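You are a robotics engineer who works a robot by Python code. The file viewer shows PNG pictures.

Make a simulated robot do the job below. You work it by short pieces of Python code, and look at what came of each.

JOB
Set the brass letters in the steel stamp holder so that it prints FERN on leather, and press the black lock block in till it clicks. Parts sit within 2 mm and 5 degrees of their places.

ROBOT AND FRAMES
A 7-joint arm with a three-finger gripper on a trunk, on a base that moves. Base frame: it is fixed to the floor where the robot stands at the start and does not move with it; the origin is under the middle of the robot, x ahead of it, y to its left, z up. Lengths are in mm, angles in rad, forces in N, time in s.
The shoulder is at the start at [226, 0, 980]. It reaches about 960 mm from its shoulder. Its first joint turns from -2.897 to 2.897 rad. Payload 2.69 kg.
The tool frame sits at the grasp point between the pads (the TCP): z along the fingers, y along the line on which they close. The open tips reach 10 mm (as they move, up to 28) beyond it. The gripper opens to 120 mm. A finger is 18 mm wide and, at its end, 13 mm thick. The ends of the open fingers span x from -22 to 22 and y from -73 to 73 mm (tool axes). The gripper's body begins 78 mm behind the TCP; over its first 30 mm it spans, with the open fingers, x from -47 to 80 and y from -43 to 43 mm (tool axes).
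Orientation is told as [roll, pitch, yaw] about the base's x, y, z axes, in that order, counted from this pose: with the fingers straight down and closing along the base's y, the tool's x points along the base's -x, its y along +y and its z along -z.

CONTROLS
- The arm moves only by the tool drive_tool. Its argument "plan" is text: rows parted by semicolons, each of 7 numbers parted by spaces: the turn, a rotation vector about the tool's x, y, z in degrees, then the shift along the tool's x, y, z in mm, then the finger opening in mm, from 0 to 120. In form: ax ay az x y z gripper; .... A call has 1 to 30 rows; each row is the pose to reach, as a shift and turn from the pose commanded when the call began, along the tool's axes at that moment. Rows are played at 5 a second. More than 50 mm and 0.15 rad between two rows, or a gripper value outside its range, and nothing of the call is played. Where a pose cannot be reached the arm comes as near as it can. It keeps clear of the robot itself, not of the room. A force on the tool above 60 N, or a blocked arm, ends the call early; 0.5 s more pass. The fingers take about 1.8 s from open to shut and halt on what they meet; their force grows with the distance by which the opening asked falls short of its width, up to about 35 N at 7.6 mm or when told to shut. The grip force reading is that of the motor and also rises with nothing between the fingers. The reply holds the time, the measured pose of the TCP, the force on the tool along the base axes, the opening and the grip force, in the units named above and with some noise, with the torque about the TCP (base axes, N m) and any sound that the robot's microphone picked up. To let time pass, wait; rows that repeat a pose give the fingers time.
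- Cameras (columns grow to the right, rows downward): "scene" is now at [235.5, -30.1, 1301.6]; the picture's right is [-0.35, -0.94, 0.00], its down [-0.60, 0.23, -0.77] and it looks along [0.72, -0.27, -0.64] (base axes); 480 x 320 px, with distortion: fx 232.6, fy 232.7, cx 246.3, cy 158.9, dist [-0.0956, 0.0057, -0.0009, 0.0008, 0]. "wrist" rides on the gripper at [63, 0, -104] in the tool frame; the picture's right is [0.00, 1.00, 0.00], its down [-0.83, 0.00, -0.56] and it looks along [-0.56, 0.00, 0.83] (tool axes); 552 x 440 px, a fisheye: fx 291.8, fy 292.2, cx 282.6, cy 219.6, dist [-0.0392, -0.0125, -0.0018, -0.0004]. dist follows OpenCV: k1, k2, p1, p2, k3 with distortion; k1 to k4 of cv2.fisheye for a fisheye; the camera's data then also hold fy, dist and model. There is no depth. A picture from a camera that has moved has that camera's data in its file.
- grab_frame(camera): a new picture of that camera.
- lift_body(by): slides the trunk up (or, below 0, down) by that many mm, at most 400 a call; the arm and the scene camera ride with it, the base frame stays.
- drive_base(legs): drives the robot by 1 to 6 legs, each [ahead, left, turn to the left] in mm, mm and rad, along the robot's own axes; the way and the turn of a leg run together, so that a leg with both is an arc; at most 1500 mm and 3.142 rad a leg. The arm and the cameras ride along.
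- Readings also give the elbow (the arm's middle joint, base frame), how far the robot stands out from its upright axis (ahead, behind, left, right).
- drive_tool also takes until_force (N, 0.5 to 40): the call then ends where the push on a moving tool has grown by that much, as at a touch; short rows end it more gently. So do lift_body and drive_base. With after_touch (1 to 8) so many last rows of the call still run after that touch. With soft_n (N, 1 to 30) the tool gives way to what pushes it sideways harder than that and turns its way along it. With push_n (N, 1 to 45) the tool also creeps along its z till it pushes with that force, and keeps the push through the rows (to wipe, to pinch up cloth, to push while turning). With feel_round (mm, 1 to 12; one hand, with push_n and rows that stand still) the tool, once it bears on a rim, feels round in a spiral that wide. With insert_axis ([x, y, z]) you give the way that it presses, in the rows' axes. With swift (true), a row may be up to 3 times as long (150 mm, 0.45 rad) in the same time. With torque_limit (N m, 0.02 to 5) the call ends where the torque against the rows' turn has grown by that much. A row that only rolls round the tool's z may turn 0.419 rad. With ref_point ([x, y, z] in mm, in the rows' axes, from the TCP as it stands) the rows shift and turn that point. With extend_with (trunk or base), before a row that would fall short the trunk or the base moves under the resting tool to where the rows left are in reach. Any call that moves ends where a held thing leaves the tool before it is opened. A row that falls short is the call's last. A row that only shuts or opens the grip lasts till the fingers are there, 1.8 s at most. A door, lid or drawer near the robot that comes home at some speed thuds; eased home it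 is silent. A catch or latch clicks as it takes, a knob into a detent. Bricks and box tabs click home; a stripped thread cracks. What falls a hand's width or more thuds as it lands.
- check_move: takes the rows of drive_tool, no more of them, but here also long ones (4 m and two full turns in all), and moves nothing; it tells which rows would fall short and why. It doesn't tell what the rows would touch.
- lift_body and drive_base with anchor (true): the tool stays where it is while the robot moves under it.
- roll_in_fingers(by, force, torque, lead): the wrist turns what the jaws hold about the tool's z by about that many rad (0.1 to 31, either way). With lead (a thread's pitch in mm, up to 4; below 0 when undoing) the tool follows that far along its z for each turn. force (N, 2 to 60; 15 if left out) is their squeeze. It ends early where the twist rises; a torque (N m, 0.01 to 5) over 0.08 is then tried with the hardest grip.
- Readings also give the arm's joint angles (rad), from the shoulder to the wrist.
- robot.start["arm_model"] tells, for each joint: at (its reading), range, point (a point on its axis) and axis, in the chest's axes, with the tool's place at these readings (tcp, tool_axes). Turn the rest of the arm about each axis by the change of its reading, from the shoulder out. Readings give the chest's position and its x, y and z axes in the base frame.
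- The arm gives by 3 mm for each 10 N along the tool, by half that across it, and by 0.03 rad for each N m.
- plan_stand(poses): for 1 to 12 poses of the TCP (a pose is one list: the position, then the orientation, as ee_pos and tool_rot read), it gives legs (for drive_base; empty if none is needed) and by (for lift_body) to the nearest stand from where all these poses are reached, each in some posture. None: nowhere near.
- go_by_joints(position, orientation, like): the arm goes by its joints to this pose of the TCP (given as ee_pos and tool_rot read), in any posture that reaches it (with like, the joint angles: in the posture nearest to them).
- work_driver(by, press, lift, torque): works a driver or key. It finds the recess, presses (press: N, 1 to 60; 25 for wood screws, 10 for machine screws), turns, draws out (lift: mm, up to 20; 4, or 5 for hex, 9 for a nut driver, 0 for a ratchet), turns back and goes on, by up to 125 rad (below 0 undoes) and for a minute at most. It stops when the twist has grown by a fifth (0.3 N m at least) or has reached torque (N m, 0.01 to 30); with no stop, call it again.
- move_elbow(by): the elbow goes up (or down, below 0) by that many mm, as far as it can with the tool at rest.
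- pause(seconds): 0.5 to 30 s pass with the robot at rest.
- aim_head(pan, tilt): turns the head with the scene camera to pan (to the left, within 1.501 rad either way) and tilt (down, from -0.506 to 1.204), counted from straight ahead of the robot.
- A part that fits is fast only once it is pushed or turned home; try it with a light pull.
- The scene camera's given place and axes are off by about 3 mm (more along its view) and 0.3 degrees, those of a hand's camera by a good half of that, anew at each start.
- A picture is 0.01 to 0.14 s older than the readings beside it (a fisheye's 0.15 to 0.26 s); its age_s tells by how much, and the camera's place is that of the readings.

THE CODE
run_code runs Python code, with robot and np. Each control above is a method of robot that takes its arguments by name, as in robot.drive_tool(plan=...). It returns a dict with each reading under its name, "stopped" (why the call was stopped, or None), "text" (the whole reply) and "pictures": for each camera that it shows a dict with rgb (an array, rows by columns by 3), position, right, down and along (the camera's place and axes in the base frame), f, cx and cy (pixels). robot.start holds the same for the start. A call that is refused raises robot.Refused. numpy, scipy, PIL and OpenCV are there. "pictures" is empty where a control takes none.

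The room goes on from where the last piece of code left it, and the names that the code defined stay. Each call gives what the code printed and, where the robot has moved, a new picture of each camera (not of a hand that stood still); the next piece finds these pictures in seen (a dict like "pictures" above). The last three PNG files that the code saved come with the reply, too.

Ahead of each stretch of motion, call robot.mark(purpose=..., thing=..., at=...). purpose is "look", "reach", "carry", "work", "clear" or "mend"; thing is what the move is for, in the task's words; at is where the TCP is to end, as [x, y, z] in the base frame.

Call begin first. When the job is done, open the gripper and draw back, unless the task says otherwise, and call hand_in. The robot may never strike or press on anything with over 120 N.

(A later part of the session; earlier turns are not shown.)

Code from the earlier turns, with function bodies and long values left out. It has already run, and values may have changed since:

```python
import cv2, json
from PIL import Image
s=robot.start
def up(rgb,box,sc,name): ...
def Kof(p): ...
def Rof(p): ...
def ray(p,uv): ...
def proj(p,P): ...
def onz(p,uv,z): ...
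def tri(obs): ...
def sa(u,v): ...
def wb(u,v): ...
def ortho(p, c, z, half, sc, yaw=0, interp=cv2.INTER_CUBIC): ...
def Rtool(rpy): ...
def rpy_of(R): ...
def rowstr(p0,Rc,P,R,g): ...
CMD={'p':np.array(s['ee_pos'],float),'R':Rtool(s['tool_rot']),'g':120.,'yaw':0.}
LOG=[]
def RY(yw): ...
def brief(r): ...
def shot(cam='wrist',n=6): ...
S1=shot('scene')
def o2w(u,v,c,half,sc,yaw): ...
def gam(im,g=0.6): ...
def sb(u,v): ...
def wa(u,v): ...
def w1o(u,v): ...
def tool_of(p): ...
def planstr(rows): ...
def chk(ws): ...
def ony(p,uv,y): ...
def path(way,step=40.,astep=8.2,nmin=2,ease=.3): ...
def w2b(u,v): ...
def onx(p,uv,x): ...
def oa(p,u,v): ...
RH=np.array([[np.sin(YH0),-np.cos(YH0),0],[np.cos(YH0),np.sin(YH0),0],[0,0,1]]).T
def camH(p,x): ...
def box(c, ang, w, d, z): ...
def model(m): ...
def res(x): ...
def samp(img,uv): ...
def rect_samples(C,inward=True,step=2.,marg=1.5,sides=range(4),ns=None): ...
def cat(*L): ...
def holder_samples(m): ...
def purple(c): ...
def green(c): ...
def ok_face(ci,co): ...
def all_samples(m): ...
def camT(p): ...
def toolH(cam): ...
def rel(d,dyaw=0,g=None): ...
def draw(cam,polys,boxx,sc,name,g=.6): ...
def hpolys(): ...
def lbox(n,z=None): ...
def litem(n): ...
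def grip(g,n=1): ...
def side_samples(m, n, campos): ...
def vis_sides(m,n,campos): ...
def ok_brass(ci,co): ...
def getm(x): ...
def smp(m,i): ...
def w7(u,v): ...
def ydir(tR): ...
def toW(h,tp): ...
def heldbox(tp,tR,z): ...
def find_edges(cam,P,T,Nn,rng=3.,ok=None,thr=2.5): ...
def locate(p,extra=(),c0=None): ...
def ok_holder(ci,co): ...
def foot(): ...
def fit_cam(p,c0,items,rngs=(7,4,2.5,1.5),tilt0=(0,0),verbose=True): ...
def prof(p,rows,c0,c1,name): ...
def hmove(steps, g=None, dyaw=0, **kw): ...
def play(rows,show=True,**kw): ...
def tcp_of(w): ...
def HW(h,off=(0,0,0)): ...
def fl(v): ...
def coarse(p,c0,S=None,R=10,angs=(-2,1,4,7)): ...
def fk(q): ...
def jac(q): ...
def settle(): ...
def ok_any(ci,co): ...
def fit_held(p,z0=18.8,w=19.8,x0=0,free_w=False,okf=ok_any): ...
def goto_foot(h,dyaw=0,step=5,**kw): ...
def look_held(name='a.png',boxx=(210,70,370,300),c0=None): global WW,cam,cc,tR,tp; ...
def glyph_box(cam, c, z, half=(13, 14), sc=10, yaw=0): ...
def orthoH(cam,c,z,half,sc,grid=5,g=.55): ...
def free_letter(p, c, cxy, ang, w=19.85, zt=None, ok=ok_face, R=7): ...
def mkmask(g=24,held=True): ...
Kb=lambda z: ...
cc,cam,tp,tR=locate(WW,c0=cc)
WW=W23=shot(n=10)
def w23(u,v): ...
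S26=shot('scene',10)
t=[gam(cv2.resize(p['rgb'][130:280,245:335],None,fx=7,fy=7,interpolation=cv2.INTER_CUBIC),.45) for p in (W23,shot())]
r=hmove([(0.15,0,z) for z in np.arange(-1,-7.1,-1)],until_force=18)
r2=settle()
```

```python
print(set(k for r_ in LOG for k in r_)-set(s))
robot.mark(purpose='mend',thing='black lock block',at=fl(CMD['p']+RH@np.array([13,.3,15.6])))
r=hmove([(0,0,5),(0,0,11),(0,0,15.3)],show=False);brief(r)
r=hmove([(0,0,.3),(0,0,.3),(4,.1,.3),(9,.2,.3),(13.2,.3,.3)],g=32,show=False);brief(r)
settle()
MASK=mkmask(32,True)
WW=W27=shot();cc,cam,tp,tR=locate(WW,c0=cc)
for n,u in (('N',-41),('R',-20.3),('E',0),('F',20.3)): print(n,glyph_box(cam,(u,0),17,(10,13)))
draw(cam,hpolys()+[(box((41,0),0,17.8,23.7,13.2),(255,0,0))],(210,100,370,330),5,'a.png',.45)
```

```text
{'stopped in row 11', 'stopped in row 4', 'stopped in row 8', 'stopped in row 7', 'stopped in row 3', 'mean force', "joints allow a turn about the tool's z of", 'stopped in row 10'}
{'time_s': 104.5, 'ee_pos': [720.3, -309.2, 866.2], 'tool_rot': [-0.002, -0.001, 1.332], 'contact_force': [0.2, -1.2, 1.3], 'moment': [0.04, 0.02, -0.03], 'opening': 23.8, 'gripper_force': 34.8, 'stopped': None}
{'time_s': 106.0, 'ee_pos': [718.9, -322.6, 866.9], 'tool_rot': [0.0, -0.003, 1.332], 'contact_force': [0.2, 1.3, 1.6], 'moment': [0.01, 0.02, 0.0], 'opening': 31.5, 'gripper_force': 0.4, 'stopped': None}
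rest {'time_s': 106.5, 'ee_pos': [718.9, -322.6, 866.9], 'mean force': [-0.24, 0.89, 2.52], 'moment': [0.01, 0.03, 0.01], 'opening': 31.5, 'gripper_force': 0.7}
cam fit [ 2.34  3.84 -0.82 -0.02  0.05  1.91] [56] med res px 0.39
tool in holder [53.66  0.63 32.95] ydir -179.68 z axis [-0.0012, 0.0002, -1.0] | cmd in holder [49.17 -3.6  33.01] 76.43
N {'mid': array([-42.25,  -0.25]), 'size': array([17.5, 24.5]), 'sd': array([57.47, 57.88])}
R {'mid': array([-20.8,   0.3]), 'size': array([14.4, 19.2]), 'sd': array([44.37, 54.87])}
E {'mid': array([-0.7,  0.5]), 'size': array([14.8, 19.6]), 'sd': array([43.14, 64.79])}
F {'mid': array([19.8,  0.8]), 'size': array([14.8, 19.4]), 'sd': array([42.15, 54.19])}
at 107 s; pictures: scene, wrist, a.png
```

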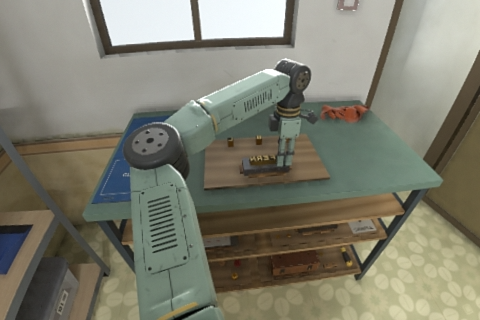

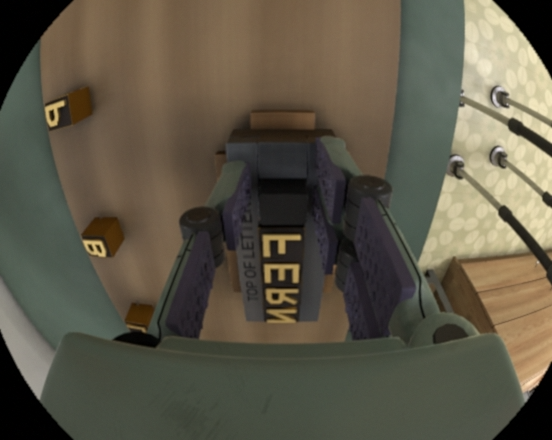

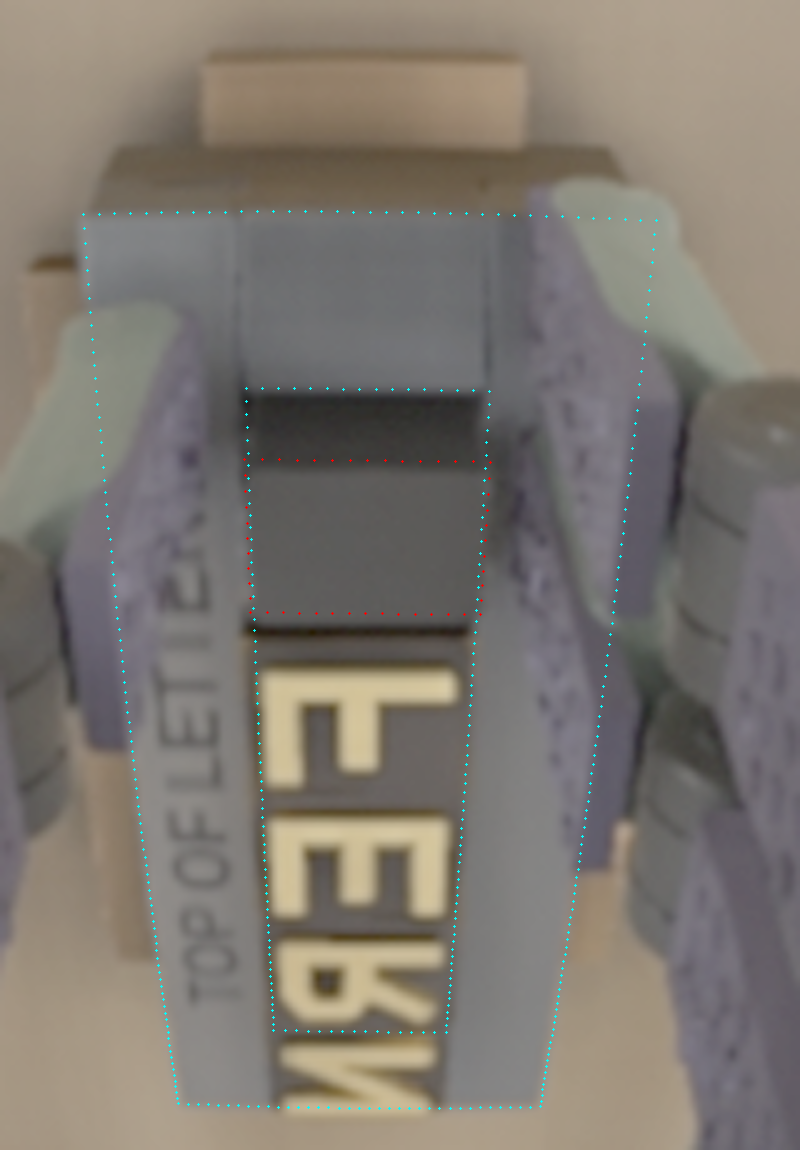

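```python
r=hmove([(0,-.2,1.8),(-.2,-.5,3.6)],show=False);brief(r);settle()
WW=W28=shot();cc,cam,tp,tR=locate(WW,c0=cc)
draw(cam,hpolys()+[(box((41,0),0,17.8,23.7,14.2),(255,0,0))],(210,100,370,330),5,'a.png',.45)
S28=shot('scene',10)
up(gam(S28['rgb'],.7),(240,130,300,185),18,'b.png')
```

```text
{'time_s': 107.2, 'ee_pos': [718.2, -322.4, 869.2], 'tool_rot': [-0.002, -0.001, 1.332], 'contact_force': [0.0, 0.3, 0.7], 'moment': [0.0, 0.0, 0.01], 'opening': 31.5, 'gripper_force': 0.0, 'stopped': None}
rest {'time_s': 107.7, 'ee_pos': [718.2, -322.4, 869.2], 'mean force': [-0.05, -0.07, 0.06], 'moment': [-0.01, -0.01, 0.02], 'opening': 31.5, 'gripper_force': 0.0}
cam fit [ 3.12  3.33 -0.49 -0.02  0.01  1.11] [64] med res px 0.22
tool in holder [53.38 -0.84 35.23] ydir 179.94 z axis [-0.0004, -0.0007, -1.0] | cmd in holder [48.97 -4.1  36.61] 76.43
at 108 s; pictures: scene, wrist, a.png, b.png
```

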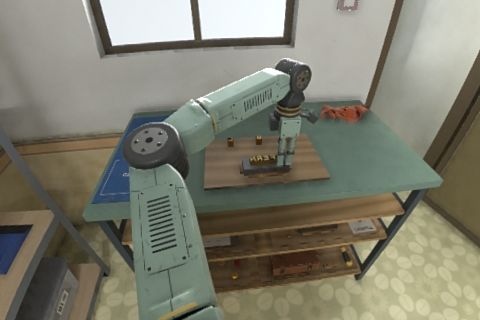

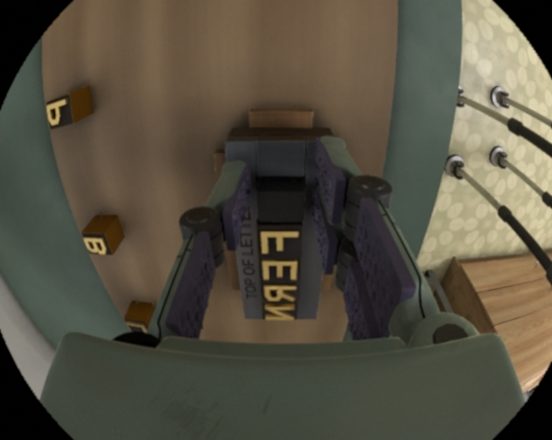

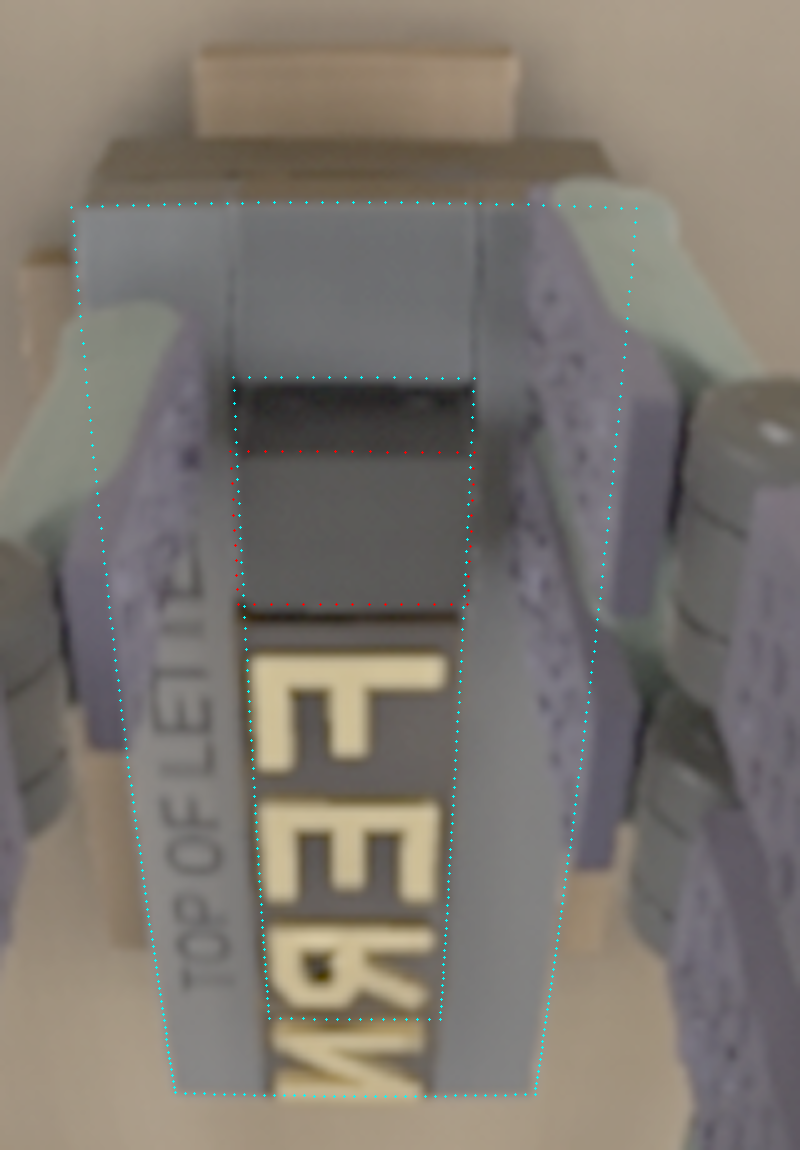

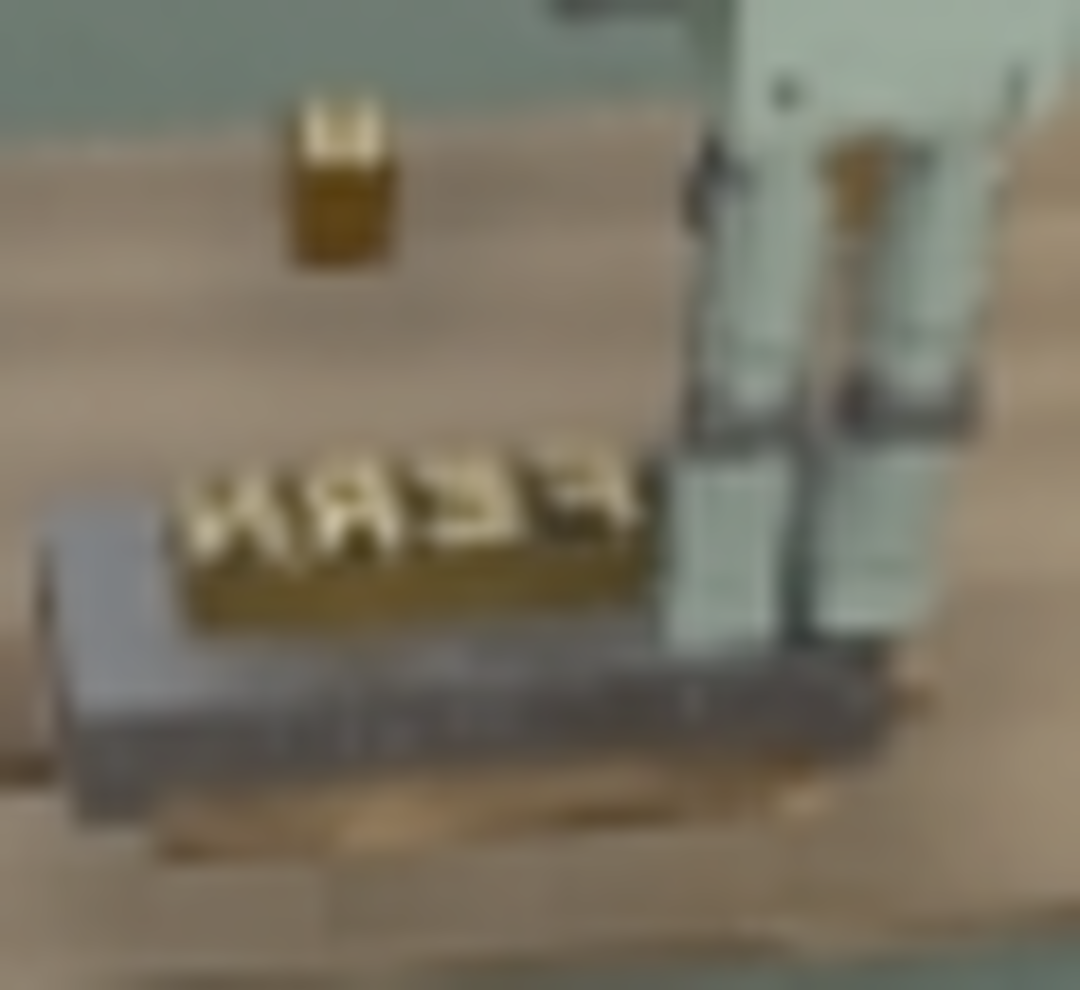

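```python
r=hmove([(1,.4,1.8),(1.9,.7,3.4)],show=False);brief(r)
r=grip(12.5,2)
settle()
MASK=mkmask()
WW=W29=shot();cc,cam,tp,tR=locate(WW,c0=cc)
draw(cam,hpolys()+[(box((41,0),0,17.8,23.7,14.2),(255,0,0))],(210,100,370,330),5,'a.png',.45)
```

```text
{'time_s': 108.3, 'ee_pos': [718.6, -323.6, 874.4], 'tool_rot': [-0.002, -0.001, 1.332], 'contact_force': [0.8, -0.2, -0.3], 'moment': [0.0, 0.02, 0.01], 'opening': 31.5, 'gripper_force': 0.0, 'stopped': None}
time_s: 109.5
ee_pos: [718.6, -323.7, 874.4]
tool_rot: [-0.002, -0.001, 1.332]
contact_force: [0.2, -1.1, 0.3]
mean force: [0.24, -0.12, 0.13]
moment: [0.0, -0.03, 0.0]
opening: 23.8
gripper_force: 34.7
joint angles: [-0.117, 1.758, 1.459, 1.37, 1.41, 1.716, 0.536]
elbow: [580.8, 6.2, 1050.7]
rest {'time_s': 110.0, 'ee_pos': [718.6, -323.7, 874.4], 'mean force': [-0.38, 0.04, 0.02], 'moment': [-0.01, 0.01, -0.03], 'opening': 23.8, 'gripper_force': 34.4}
cam fit [ 2.26  2.05 -0.22 -0.02  0.01  1.43] [42] med res px 0.36
tool in holder [55.4   0.42 39.26] ydir -179.94 z axis [0.0002, 0.0011, -1.0] | cmd in holder [50.87 -3.4  40.01] 76.43
at 110 s; pictures: scene, wrist, a.png
```

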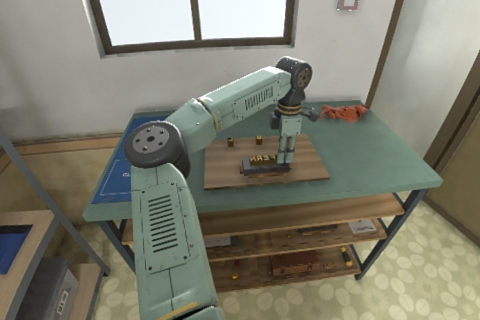

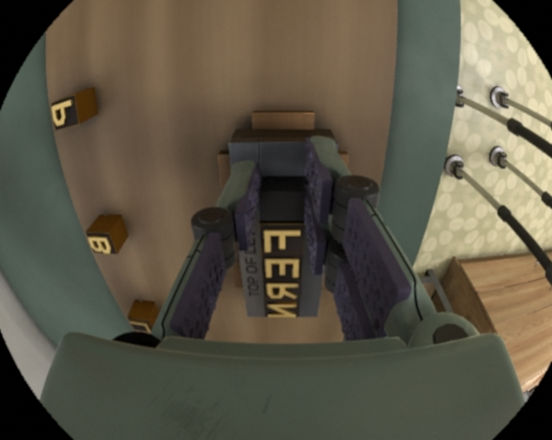

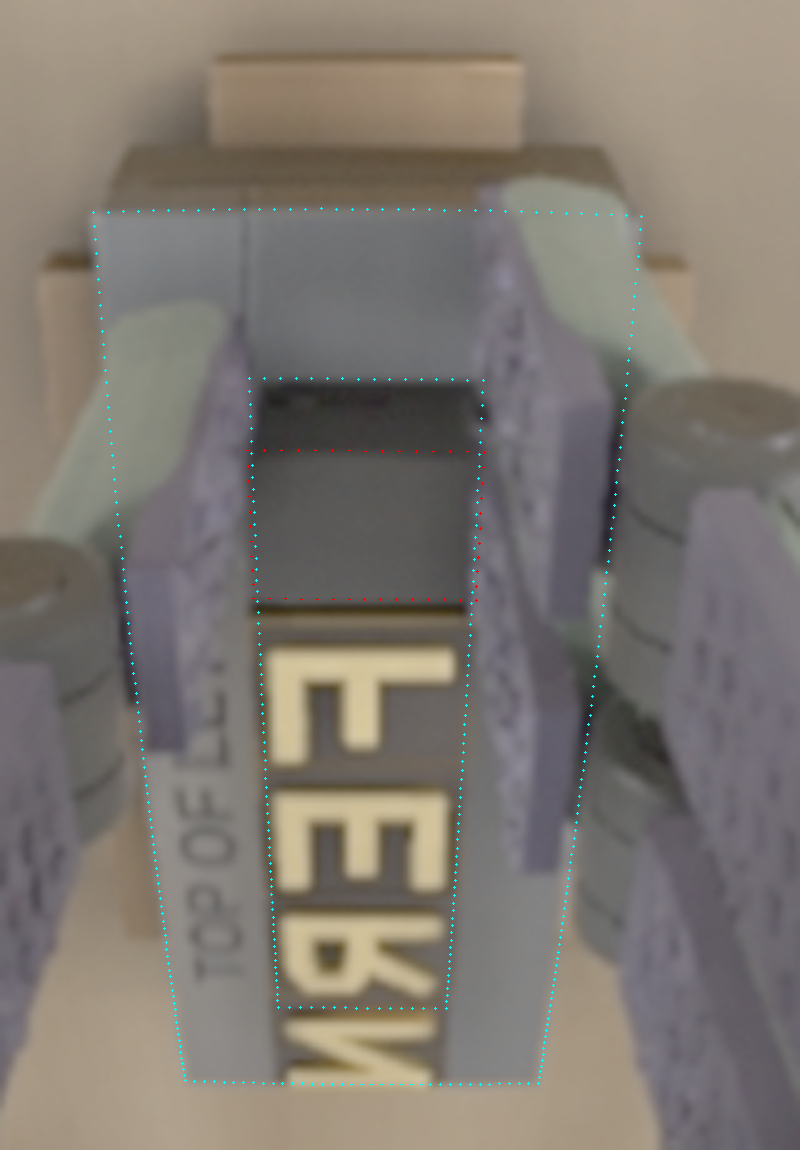

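```python
P_GRIP=CMD['p'].copy()
robot.mark(purpose='work',thing='black lock block',at=fl(CMD['p']-[0,0,2]))
r=hmove([(0,0,z) for z in np.arange(-1.5,-15.1,-1.5)],until_force=28)
r2=settle();print([l for l in r2['text'].split('\n') if 'sound' in l or 'click' in l])
WW=W30=shot();cc,cam,tp,tR=locate(WW,c0=cc)
draw(cam,hpolys()+[(box((41,0),0,17.8,23.7,14.2),(255,0,0))],(210,100,370,330),5,'a.png',.45)
```

```text
time_s: 112.2
ee_pos: [718.2, -323.0, 870.1]
tool_rot: [-0.01, -0.004, 1.332]
contact_force: [1.0, -1.9, 26.2]
moment: [0.23, -0.03, 0.03]
opening: 23.8
gripper_force: 33.7
joint angles: [-0.117, 1.754, 1.463, 1.375, 1.419, 1.709, 0.531]
elbow: [579.4, 3.9, 1048.7]
heard: snap
rest {'time_s': 112.7, 'ee_pos': [718.2, -323.0, 870.0], 'mean force': [1.12, -1.51, 25.23], 'moment': [0.22, -0.02, 0.04], 'opening': 23.8, 'gripper_force': 34.5}
[]
cam fit [ 3.11  1.31 -0.36 -0.   -0.02  1.33] [43] med res px 0.19
tool in holder [55.87 -0.68 38.01] ydir -179.93 z axis [-0.0043, 0.0104, -0.9999] | cmd in holder [50.87 -3.4  25.01] 76.43
at 113 s; pictures: scene, wrist, a.png
```

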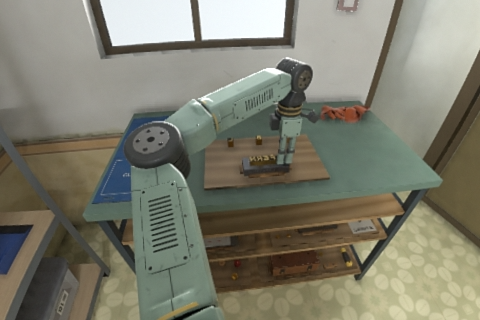

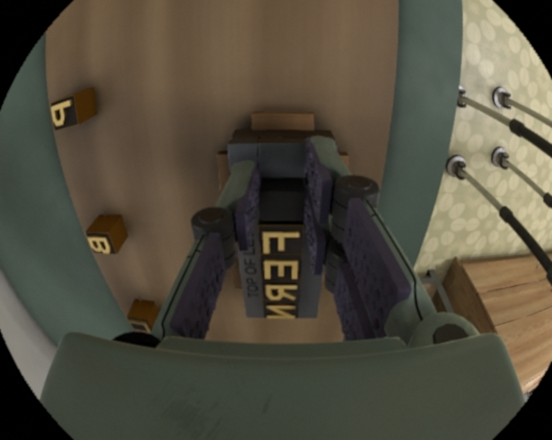

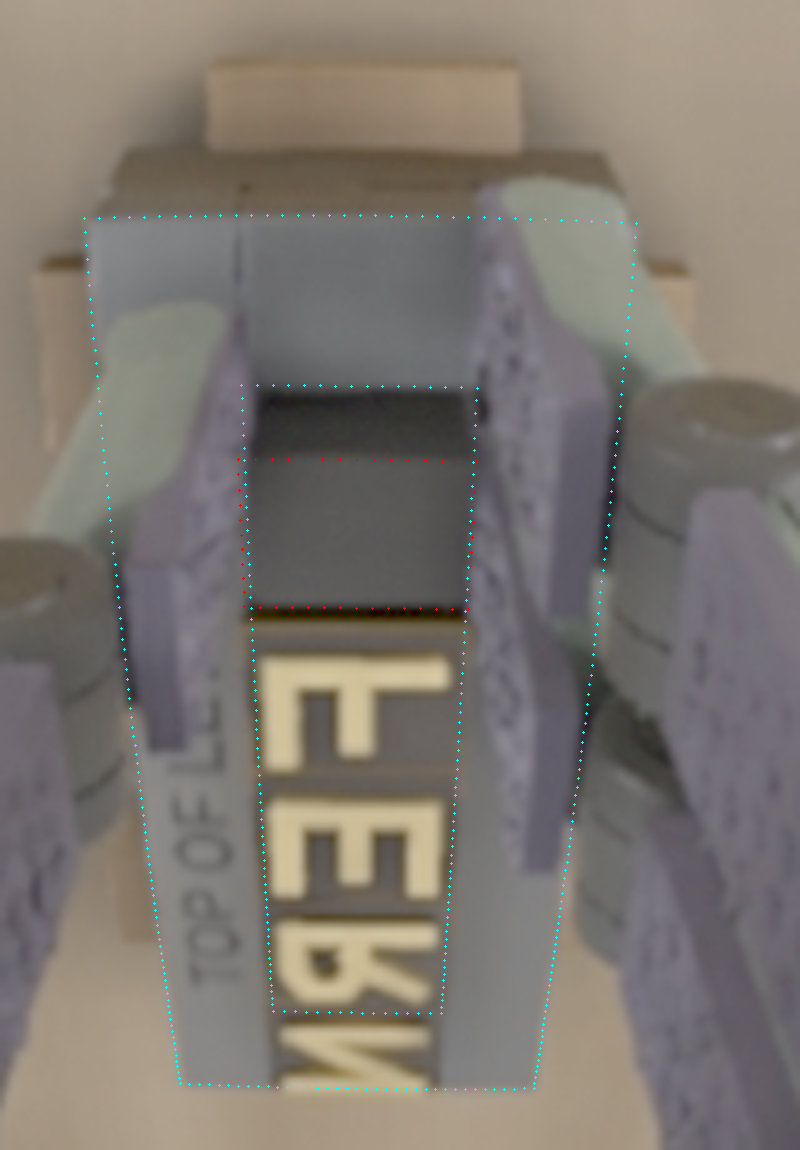

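```python
r=hmove([(0,0,4),(0,0,8.5),(0,0,12),(0,0,13.5),(0,0,14.6)])
r2=settle();print([l for l in r2['text'].split('\n') if 'heard' in l])
WW=W31=shot();cc,cam,tp,tR=locate(WW,c0=cc)
draw(cam,hpolys()+[(box((41,0),0,17.8,23.7,12.7),(255,0,0))],(210,100,370,330),5,'a.png',.45)
```

```text
time_s: 114.4
ee_pos: [718.5, -322.9, 870.2]
tool_rot: [-0.006, 0.0, 1.33]
contact_force: [-2.7, 0.7, -1.6]
moment: [-0.06, -0.15, 0.0]
opening: 23.8
gripper_force: 34.5
joint angles: [-0.12, 1.758, 1.461, 1.377, 1.412, 1.71, 0.532]
elbow: [580.1, 7.7, 1053.1]
rest {'time_s': 114.9, 'ee_pos': [718.5, -322.9, 870.2], 'mean force': [-0.99, 0.66, -2.91], 'moment': [-0.08, -0.09, -0.05], 'opening': 23.8, 'gripper_force': 34.8}
[]
cam fit [ 1.75  1.67 -0.03 -0.01  0.    1.61] [39] med res px 0.19
tool in holder [55.5  -0.31 37.6 ] ydir -179.94 z axis [0.0011, 0.0024, -1.0] | cmd in holder [50.87 -3.4  39.61] 76.43
at 115 s; pictures: scene, wrist, a.png
```

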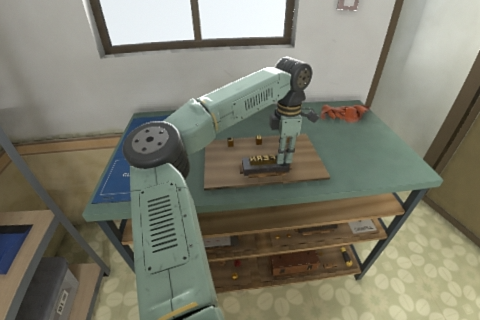

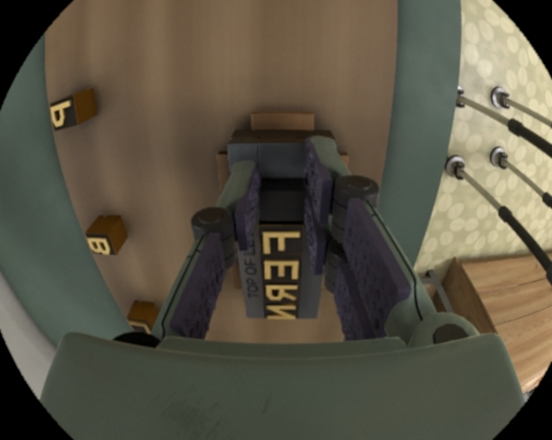

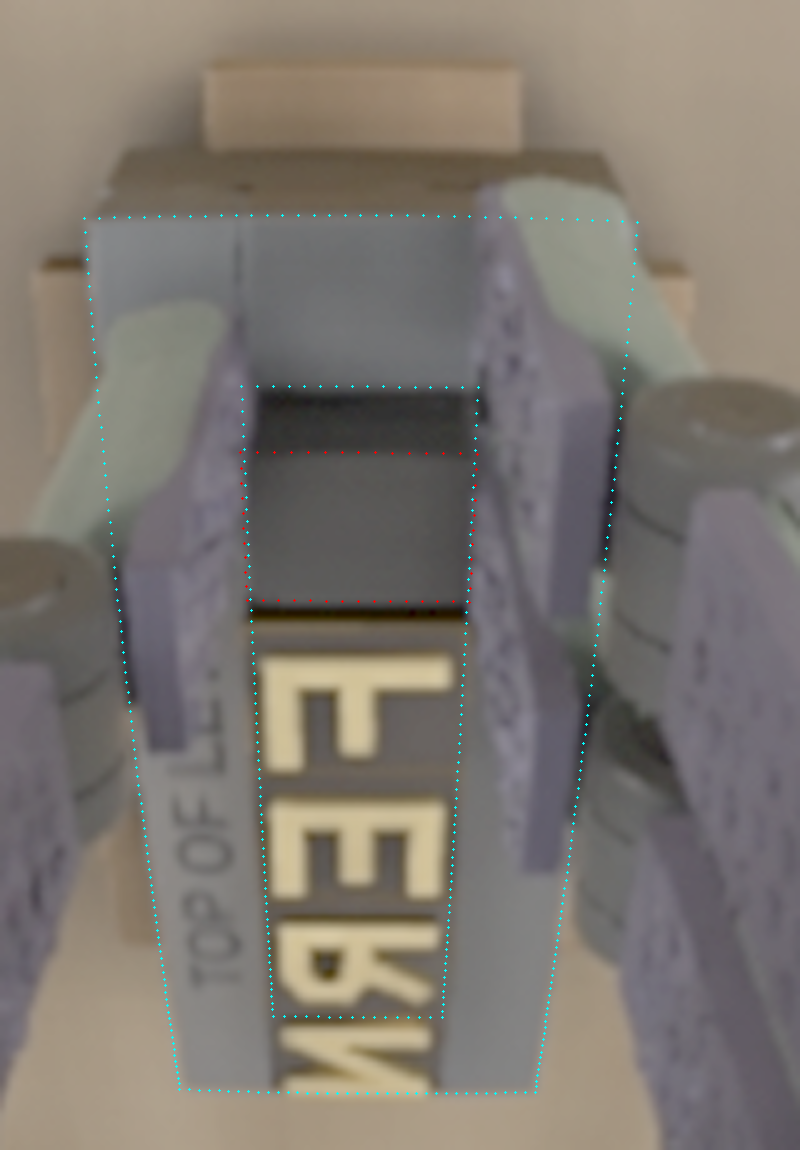

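```python
T=HW((-25,-100,105),(4,2,-1))
robot.mark(purpose='clear',thing='black lock block',at=fl(T))
r=play([(CMD['p']+[0,0,-1.5],CMD['R'],12.5),(CMD['p']+[0,0,-1.5],CMD['R'],40),(CMD['p']+[0,0,4],CMD['R'],40),(CMD['p']+[0,0,18],CMD['R'],42)],show=False);brief(r);print([l for l in r['text'].split('\n') if 'heard' in l])
p=CMD['p'].copy()
r=play(path([(*(p[:2]*.85+T[:2]*.15),p[2]+22,76.4,55),(*T,76.4,70)],step=28));settle()
MASK=mkmask(70,False)
WW=W32=shot(n=10);cc,cam,tp,tR=locate(WW)
for n,u in (('N',-41),('R',-20.3),('E',0),('F',20.3)): print(n,glyph_box(cam,(u,0),17.4,(10,11.5)))
Image.fromarray(orthoH(cam,(0,0),15.4,(75,35),8.5)).save('a.png')
draw(cam,hpolys()+[(box((u,.3),0,20,23.9,15.4),(255,255,0)) for u in (-40.8,-20.4,0,20.4)]+[(box((41,0),0,17.8,23.7,12.7),(255,0,0))],(90,0,230,200),6,'b.png')
S32=shot('scene',10)
t=[gam(cv2.resize(p['rgb'][125:195,195:340],None,fx=8,fy=8,interpolation=cv2.INTER_CUBIC),.8) for p in (S1,S32)]
Image.fromarray(np.vstack(t)).save('c.png')
```

```text
{'time_s': 117.3, 'ee_pos': [719.5, -322.7, 890.5], 'tool_rot': [0.006, 0.0, 1.33], 'contact_force': [0.6, 0.6, -0.8], 'moment': [0.03, 0.0, -0.01], 'opening': 42.3, 'gripper_force': 0.0, 'stopped': None}
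['heard: pop']
time_s: 119.0
ee_pos: [640.5, -221.6, 938.3]
tool_rot: [-0.003, 0.003, 1.329]
contact_force: [0.4, 0.1, 0.1]
moment: [0.02, 0.01, -0.02]
opening: 67.9
gripper_force: 0.2
joint angles: [-0.459, 1.883, 1.309, 1.784, 1.208, 1.744, 0.415]
elbow: [546.1, 121.4, 1103.1]
rest {'time_s': 119.5, 'ee_pos': [640.6, -221.9, 938.4], 'mean force': [-0.18, 0.01, -0.18], 'moment': [0.01, 0.0, 0.0], 'opening': 67.9, 'gripper_force': 0.1}
cam fit [ 3.22  0.04  0.68 -0.02  0.    1.27] [141] med res px 0.19
tool in holder [ -26.06 -101.25  106.3 ] ydir 179.85 z axis [0.0013, -0.0025, -1.0] | cmd in holder [ -29. -102.  106.] 76.4
N {'mid': array([-40.4 ,   0.35]), 'size': array([15.8, 19.7]), 'sd': array([53.19, 53.2 ])}
R {'mid': array([-19.85,   0.2 ]), 'size': array([14.9, 19.6]), 'sd': array([46.14, 55.24])}
E {'mid': array([0.15, 0.3 ]), 'size': array([15.1, 20. ]), 'sd': array([43.34, 64.49])}
F {'mid': array([20.25,  0.5 ]), 'size': array([14.9, 19.8]), 'sd': array([41.61, 55.34])}
at 119 s; pictures: scene, wrist, a.png, b.png, c.png
```

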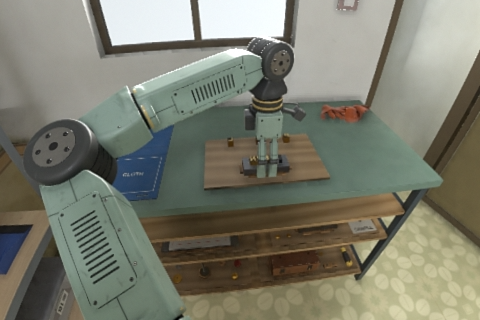

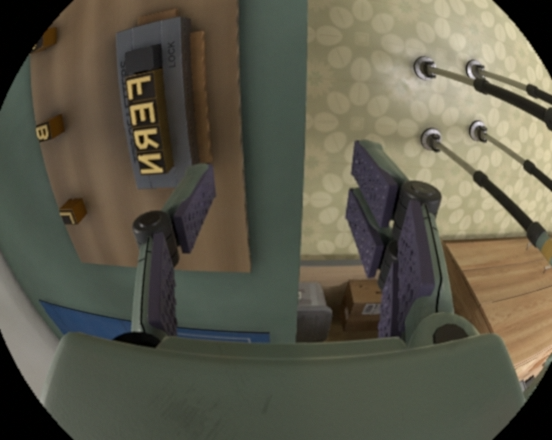

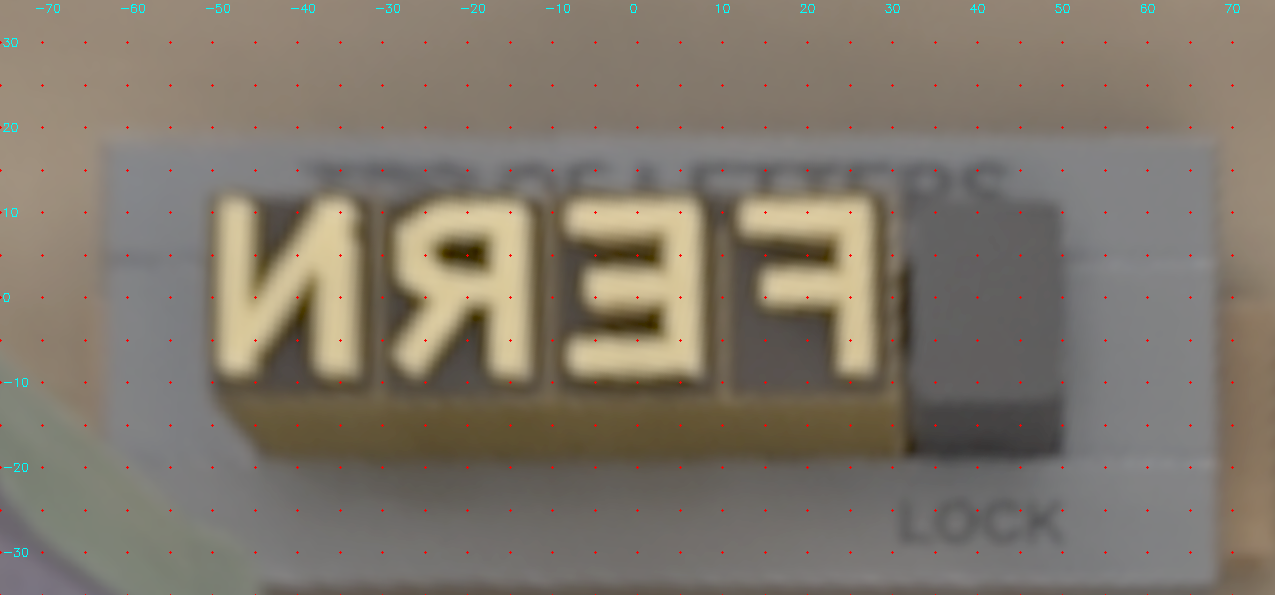

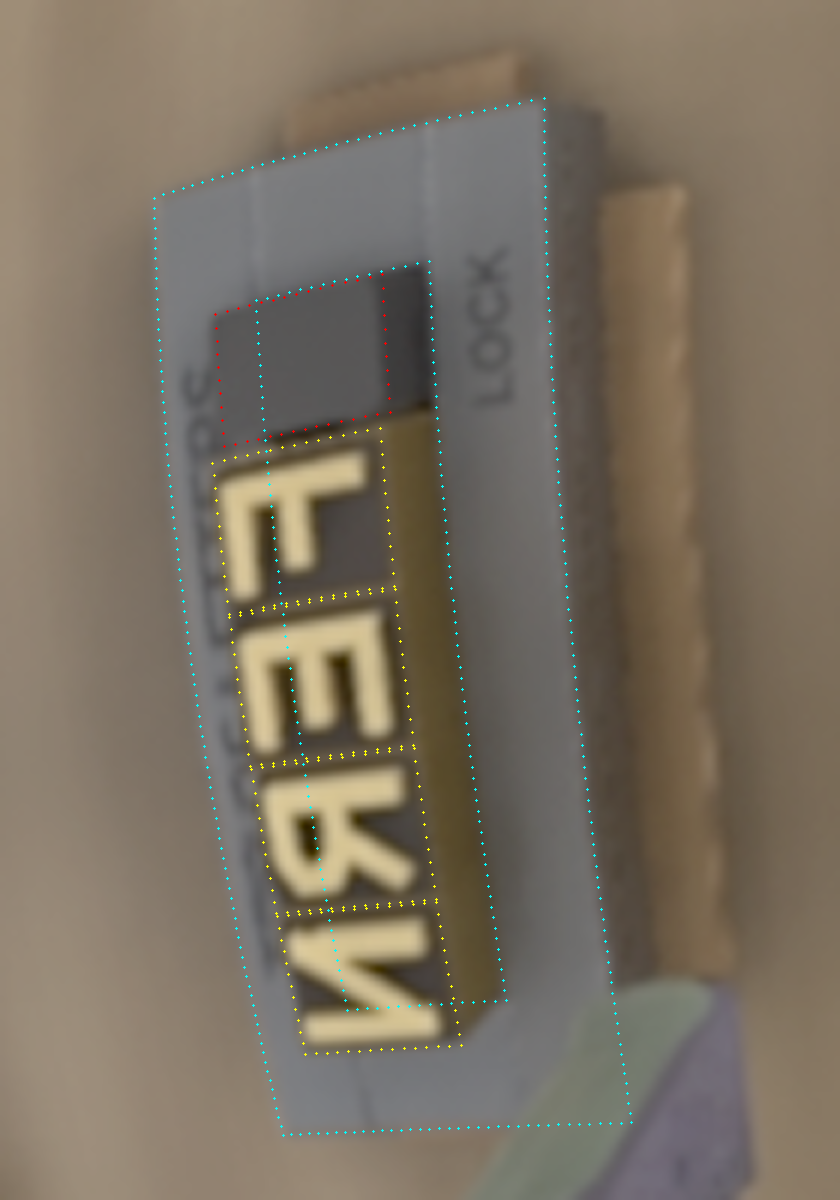

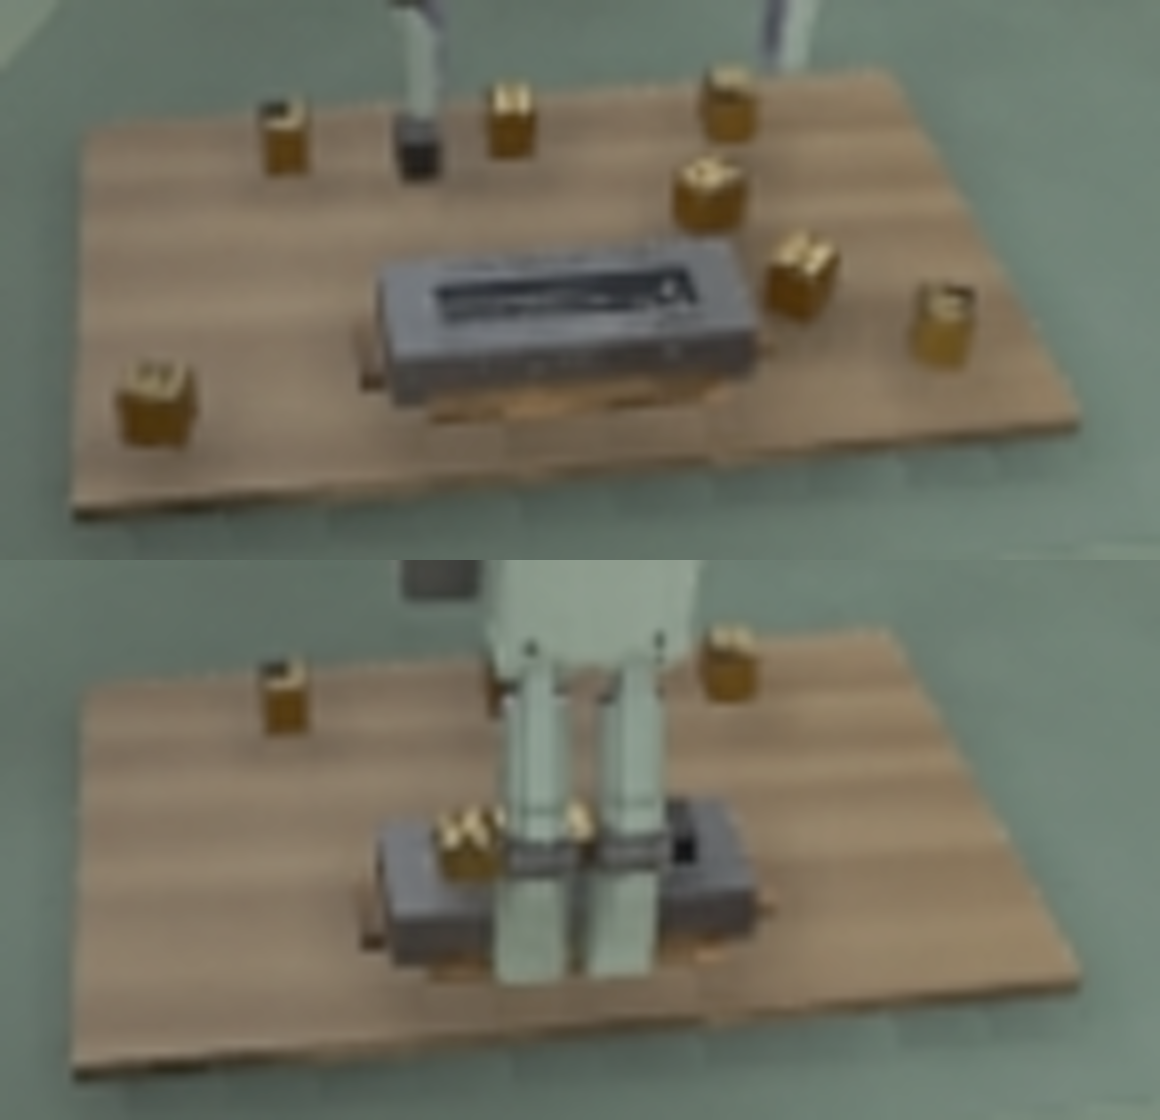

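```python
T=HW((50.9,-3.7,40.0))
robot.mark(purpose='mend',thing='black lock block',at=fl(T))
p=CMD['p'].copy()
r=play(path([(*(p[:2]*.1+T[:2]*.9),T[2]+35,76.4,38),(T[0],T[1],T[2]+15,76.4,34)],step=28),show=False);brief(r);settle()
MASK=mkmask(34,False);MASK[150:325,257:308]=True
WW=W33=shot();cc,cam,tp,tR=locate(WW,c0=np.array([2.5,2.3,-.5,0,0,1.3]))
draw(cam,hpolys()+[(box((41,0),0,17.8,23.7,14.2),(255,0,0))],(210,80,370,330),5,'a.png',.45)
```

```text
{'time_s': 121.0, 'ee_pos': [716.9, -324.4, 887.8], 'tool_rot': [0.0, 0.001, 1.33], 'contact_force': [-0.3, 0.0, 0.6], 'moment': [-0.01, -0.01, -0.02], 'opening': 34.0, 'gripper_force': 0.1, 'stopped': None}
rest {'time_s': 121.5, 'ee_pos': [716.7, -324.1, 888.2], 'mean force': [-0.24, 0.02, -0.15], 'moment': [0.0, -0.03, -0.03], 'opening': 34.0, 'gripper_force': 0.1}
cam fit [ 2.88  2.49  0.61 -0.   -0.    1.39] [34] med res px 0.17
tool in holder [56.94 -1.65 55.65] ydir 179.98 z axis [0.0025, 0.0002, -1.0] | cmd in holder [50.9 -3.7 55. ] 76.4
at 122 s; pictures: scene, wrist, a.png
```

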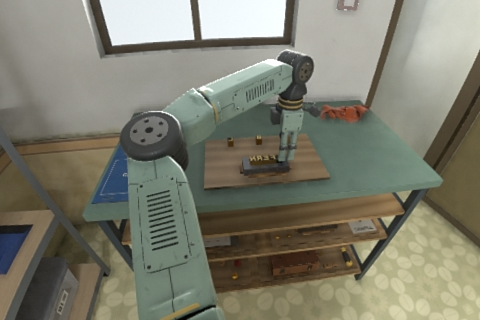

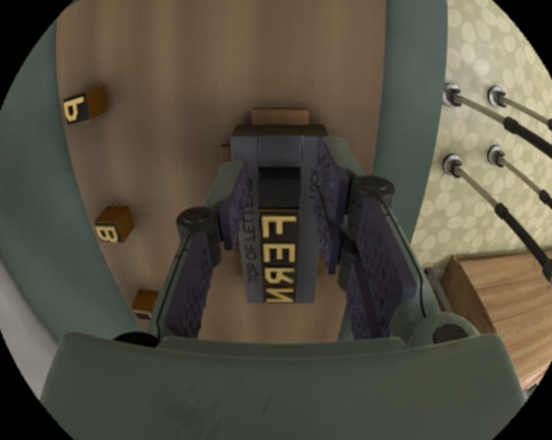

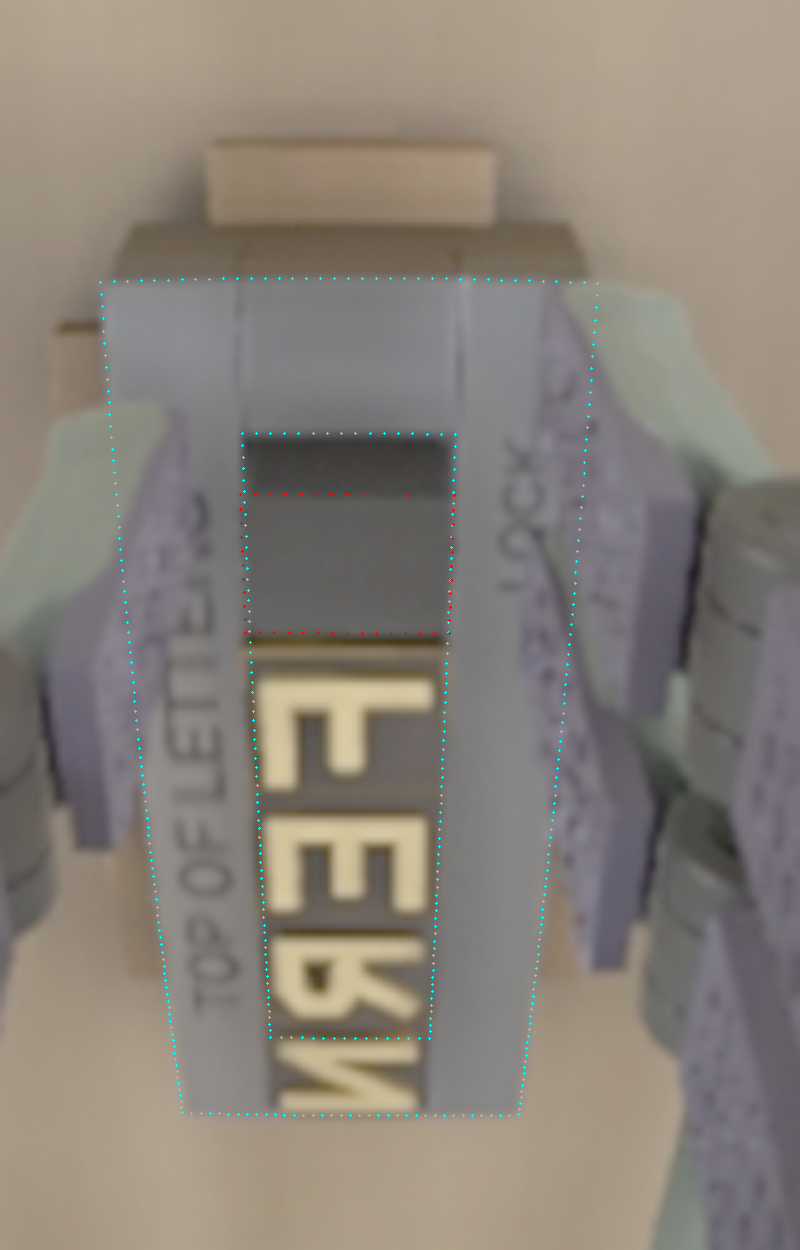

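```python
r=hmove([(-.8,.8,-3),(-1.4,1.3,-7.5),(-1.4,1.3,-12),(-1.4,1.3,-15.4)],until_force=5,show=False);brief(r);settle()
WW=shot();cc,cam,tp,tR=locate(WW,c0=cc)
e=np.array([55.1,0.1,39.2])-tp;print(e)
if r['stopped'] is None and np.abs(e).max()<1.6:
    P=CMD['p']+RH@(e*.7)
    r=play([(P,CMD['R'],28),(P,CMD['R'],12.5),(P,CMD['R'],12.5)])
    MASK=mkmask(24,False);MASK[180:325,257:308]=True
    WW=W34=shot();cc,cam,tp,tR=locate(WW,c0=cc)
draw(cam,hpolys()+[(box((41,0),0,17.8,23.7,14.2),(255,0,0))],(210,100,370,330),5,'a.png',.45)
```

```text
{'time_s': 122.8, 'ee_pos': [717.5, -322.5, 871.8], 'tool_rot': [-0.003, 0.003, 1.33], 'contact_force': [0.5, 0.1, 0.6], 'moment': [-0.01, 0.01, -0.03], 'opening': 34.0, 'gripper_force': 0.0, 'stopped': None}
rest {'time_s': 123.3, 'ee_pos': [717.4, -322.5, 871.9], 'mean force': [-0.36, -0.01, 0.33], 'moment': [0.01, -0.01, 0.0], 'opening': 34.0, 'gripper_force': 0.1}
cam fit [ 2.12  1.73  0.59 -0.   -0.01  1.08] [34] med res px 0.11
tool in holder [54.79 -0.84 39.58] ydir 179.86 z axis [0.0001, 0.0008, -1.0] | cmd in holder [49.5 -2.4 39.6] 76.4
[ 0.31  0.94 -0.38]
time_s: 124.7
ee_pos: [718.5, -322.6, 871.5]
tool_rot: [-0.001, 0.003, 1.33]
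contact_force: [-0.9, 0.7, 0.1]
mean force: [-0.4, 0.19, 0.47]
moment: [0.0, 0.01, 0.0]
opening: 23.5
gripper_force: 34.9
joint angles: [-0.124, 1.799, 1.511, 1.37, 1.358, 1.672, 0.548]
elbow: [577.7, 6.8, 1063.3]
cam fit [ 1.86  3.5  -0.4  -0.01 -0.01  1.38] [32] med res px 0.21
tool in holder [54.35  0.6  38.75] ydir -179.96 z axis [0.0009, 0.001, -1.0] | cmd in holder [49.72 -1.74 39.33] 76.4
at 125 s; pictures: scene, wrist, a.png
```

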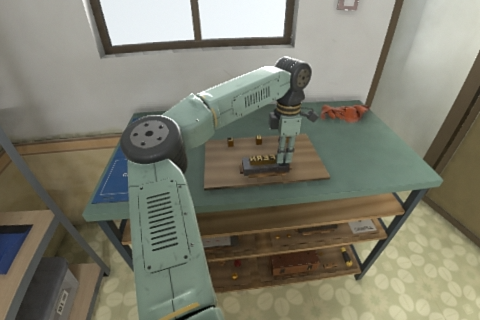

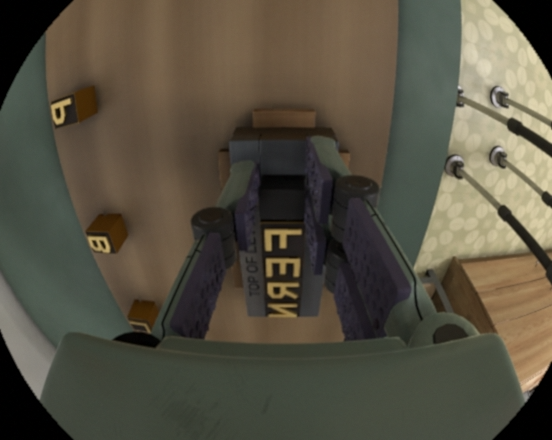

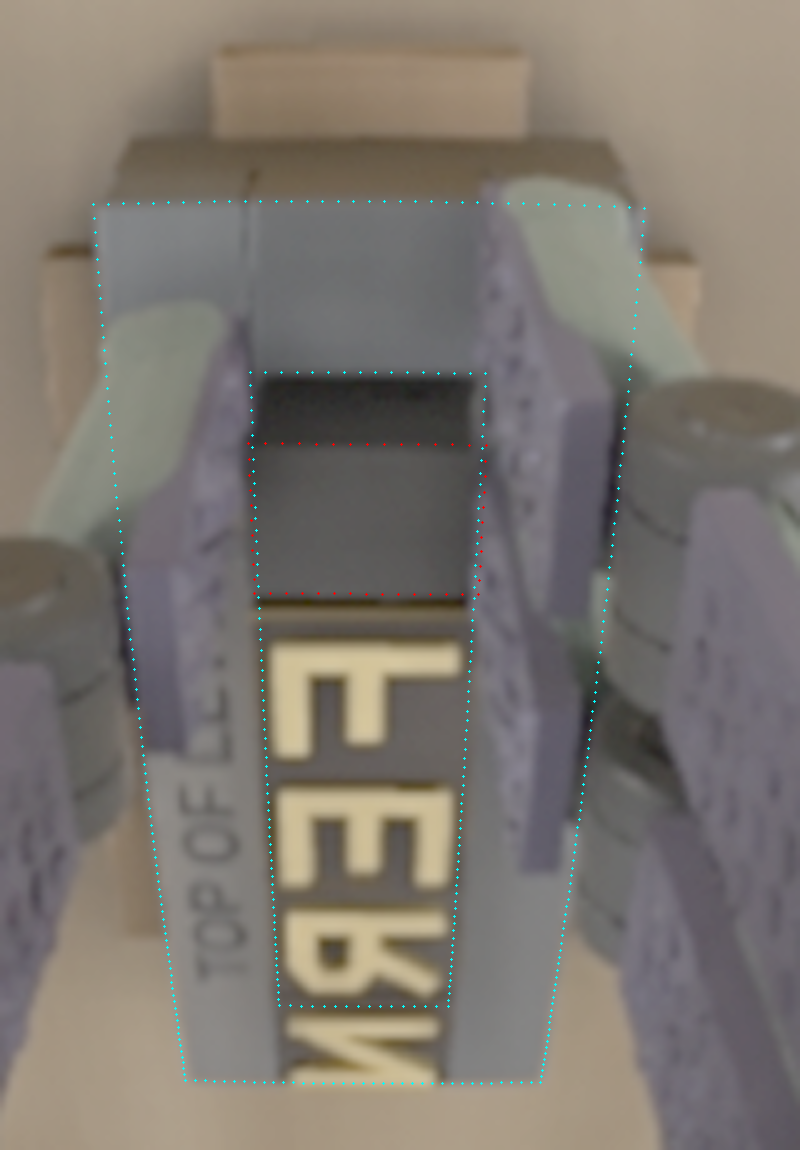

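```python
r=hmove([(0,-.3,2.5),(.1,-.7,5.5)],show=False);brief(r);print([l for l in r['text'].split('\n') if 'heard' in l])
robot.mark(purpose='work',thing='black lock block',at=fl(CMD['p']-[0,0,7]))
r=hmove([(0,0,z) for z in np.arange(-2,-21.6,-1.75)],until_force=30)
r2=settle();print([l for l in r2['text'].split('\n') if 'heard' in l])
WW=W35=shot();cc,cam,tp,tR=locate(WW,c0=cc)
draw(cam,hpolys()+[(box((41,0),0,17.8,23.7,12.7),(255,0,0))],(210,100,370,330),5,'a.png',.45)
```

```text
{'time_s': 125.5, 'ee_pos': [719.0, -322.6, 876.8], 'tool_rot': [-0.001, 0.003, 1.33], 'contact_force': [0.0, 0.4, 0.4], 'moment': [-0.04, -0.02, 0.0], 'opening': 23.5, 'gripper_force': 35.1, 'stopped': None}
[]
time_s: 128.1
ee_pos: [718.6, -322.4, 869.5]
tool_rot: [-0.011, -0.003, 1.333]
contact_force: [-2.2, 3.6, 26.4]
moment: [0.29, -0.03, 0.11]
opening: 23.5
gripper_force: 34.8
joint angles: [-0.122, 1.796, 1.517, 1.377, 1.368, 1.665, 0.539]
elbow: [580.6, 5.8, 1062.2]
heard: snap
rest {'time_s': 128.6, 'ee_pos': [718.6, -322.4, 869.5], 'mean force': [-2.19, 2.36, 26.75], 'moment': [0.24, -0.02, 0.13], 'opening': 23.5, 'gripper_force': 34.9}
[]
cam fit [ 2.13  3.22 -0.37 -0.   -0.    1.42] [33] med res px 0.18
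tool in holder [54.22 -0.42 36.88] ydir -179.77 z axis [-0.0025, 0.007, -1.0] | cmd in holder [49.82 -2.44 23.58] 76.4
at 129 s; pictures: scene, wrist, a.png
```

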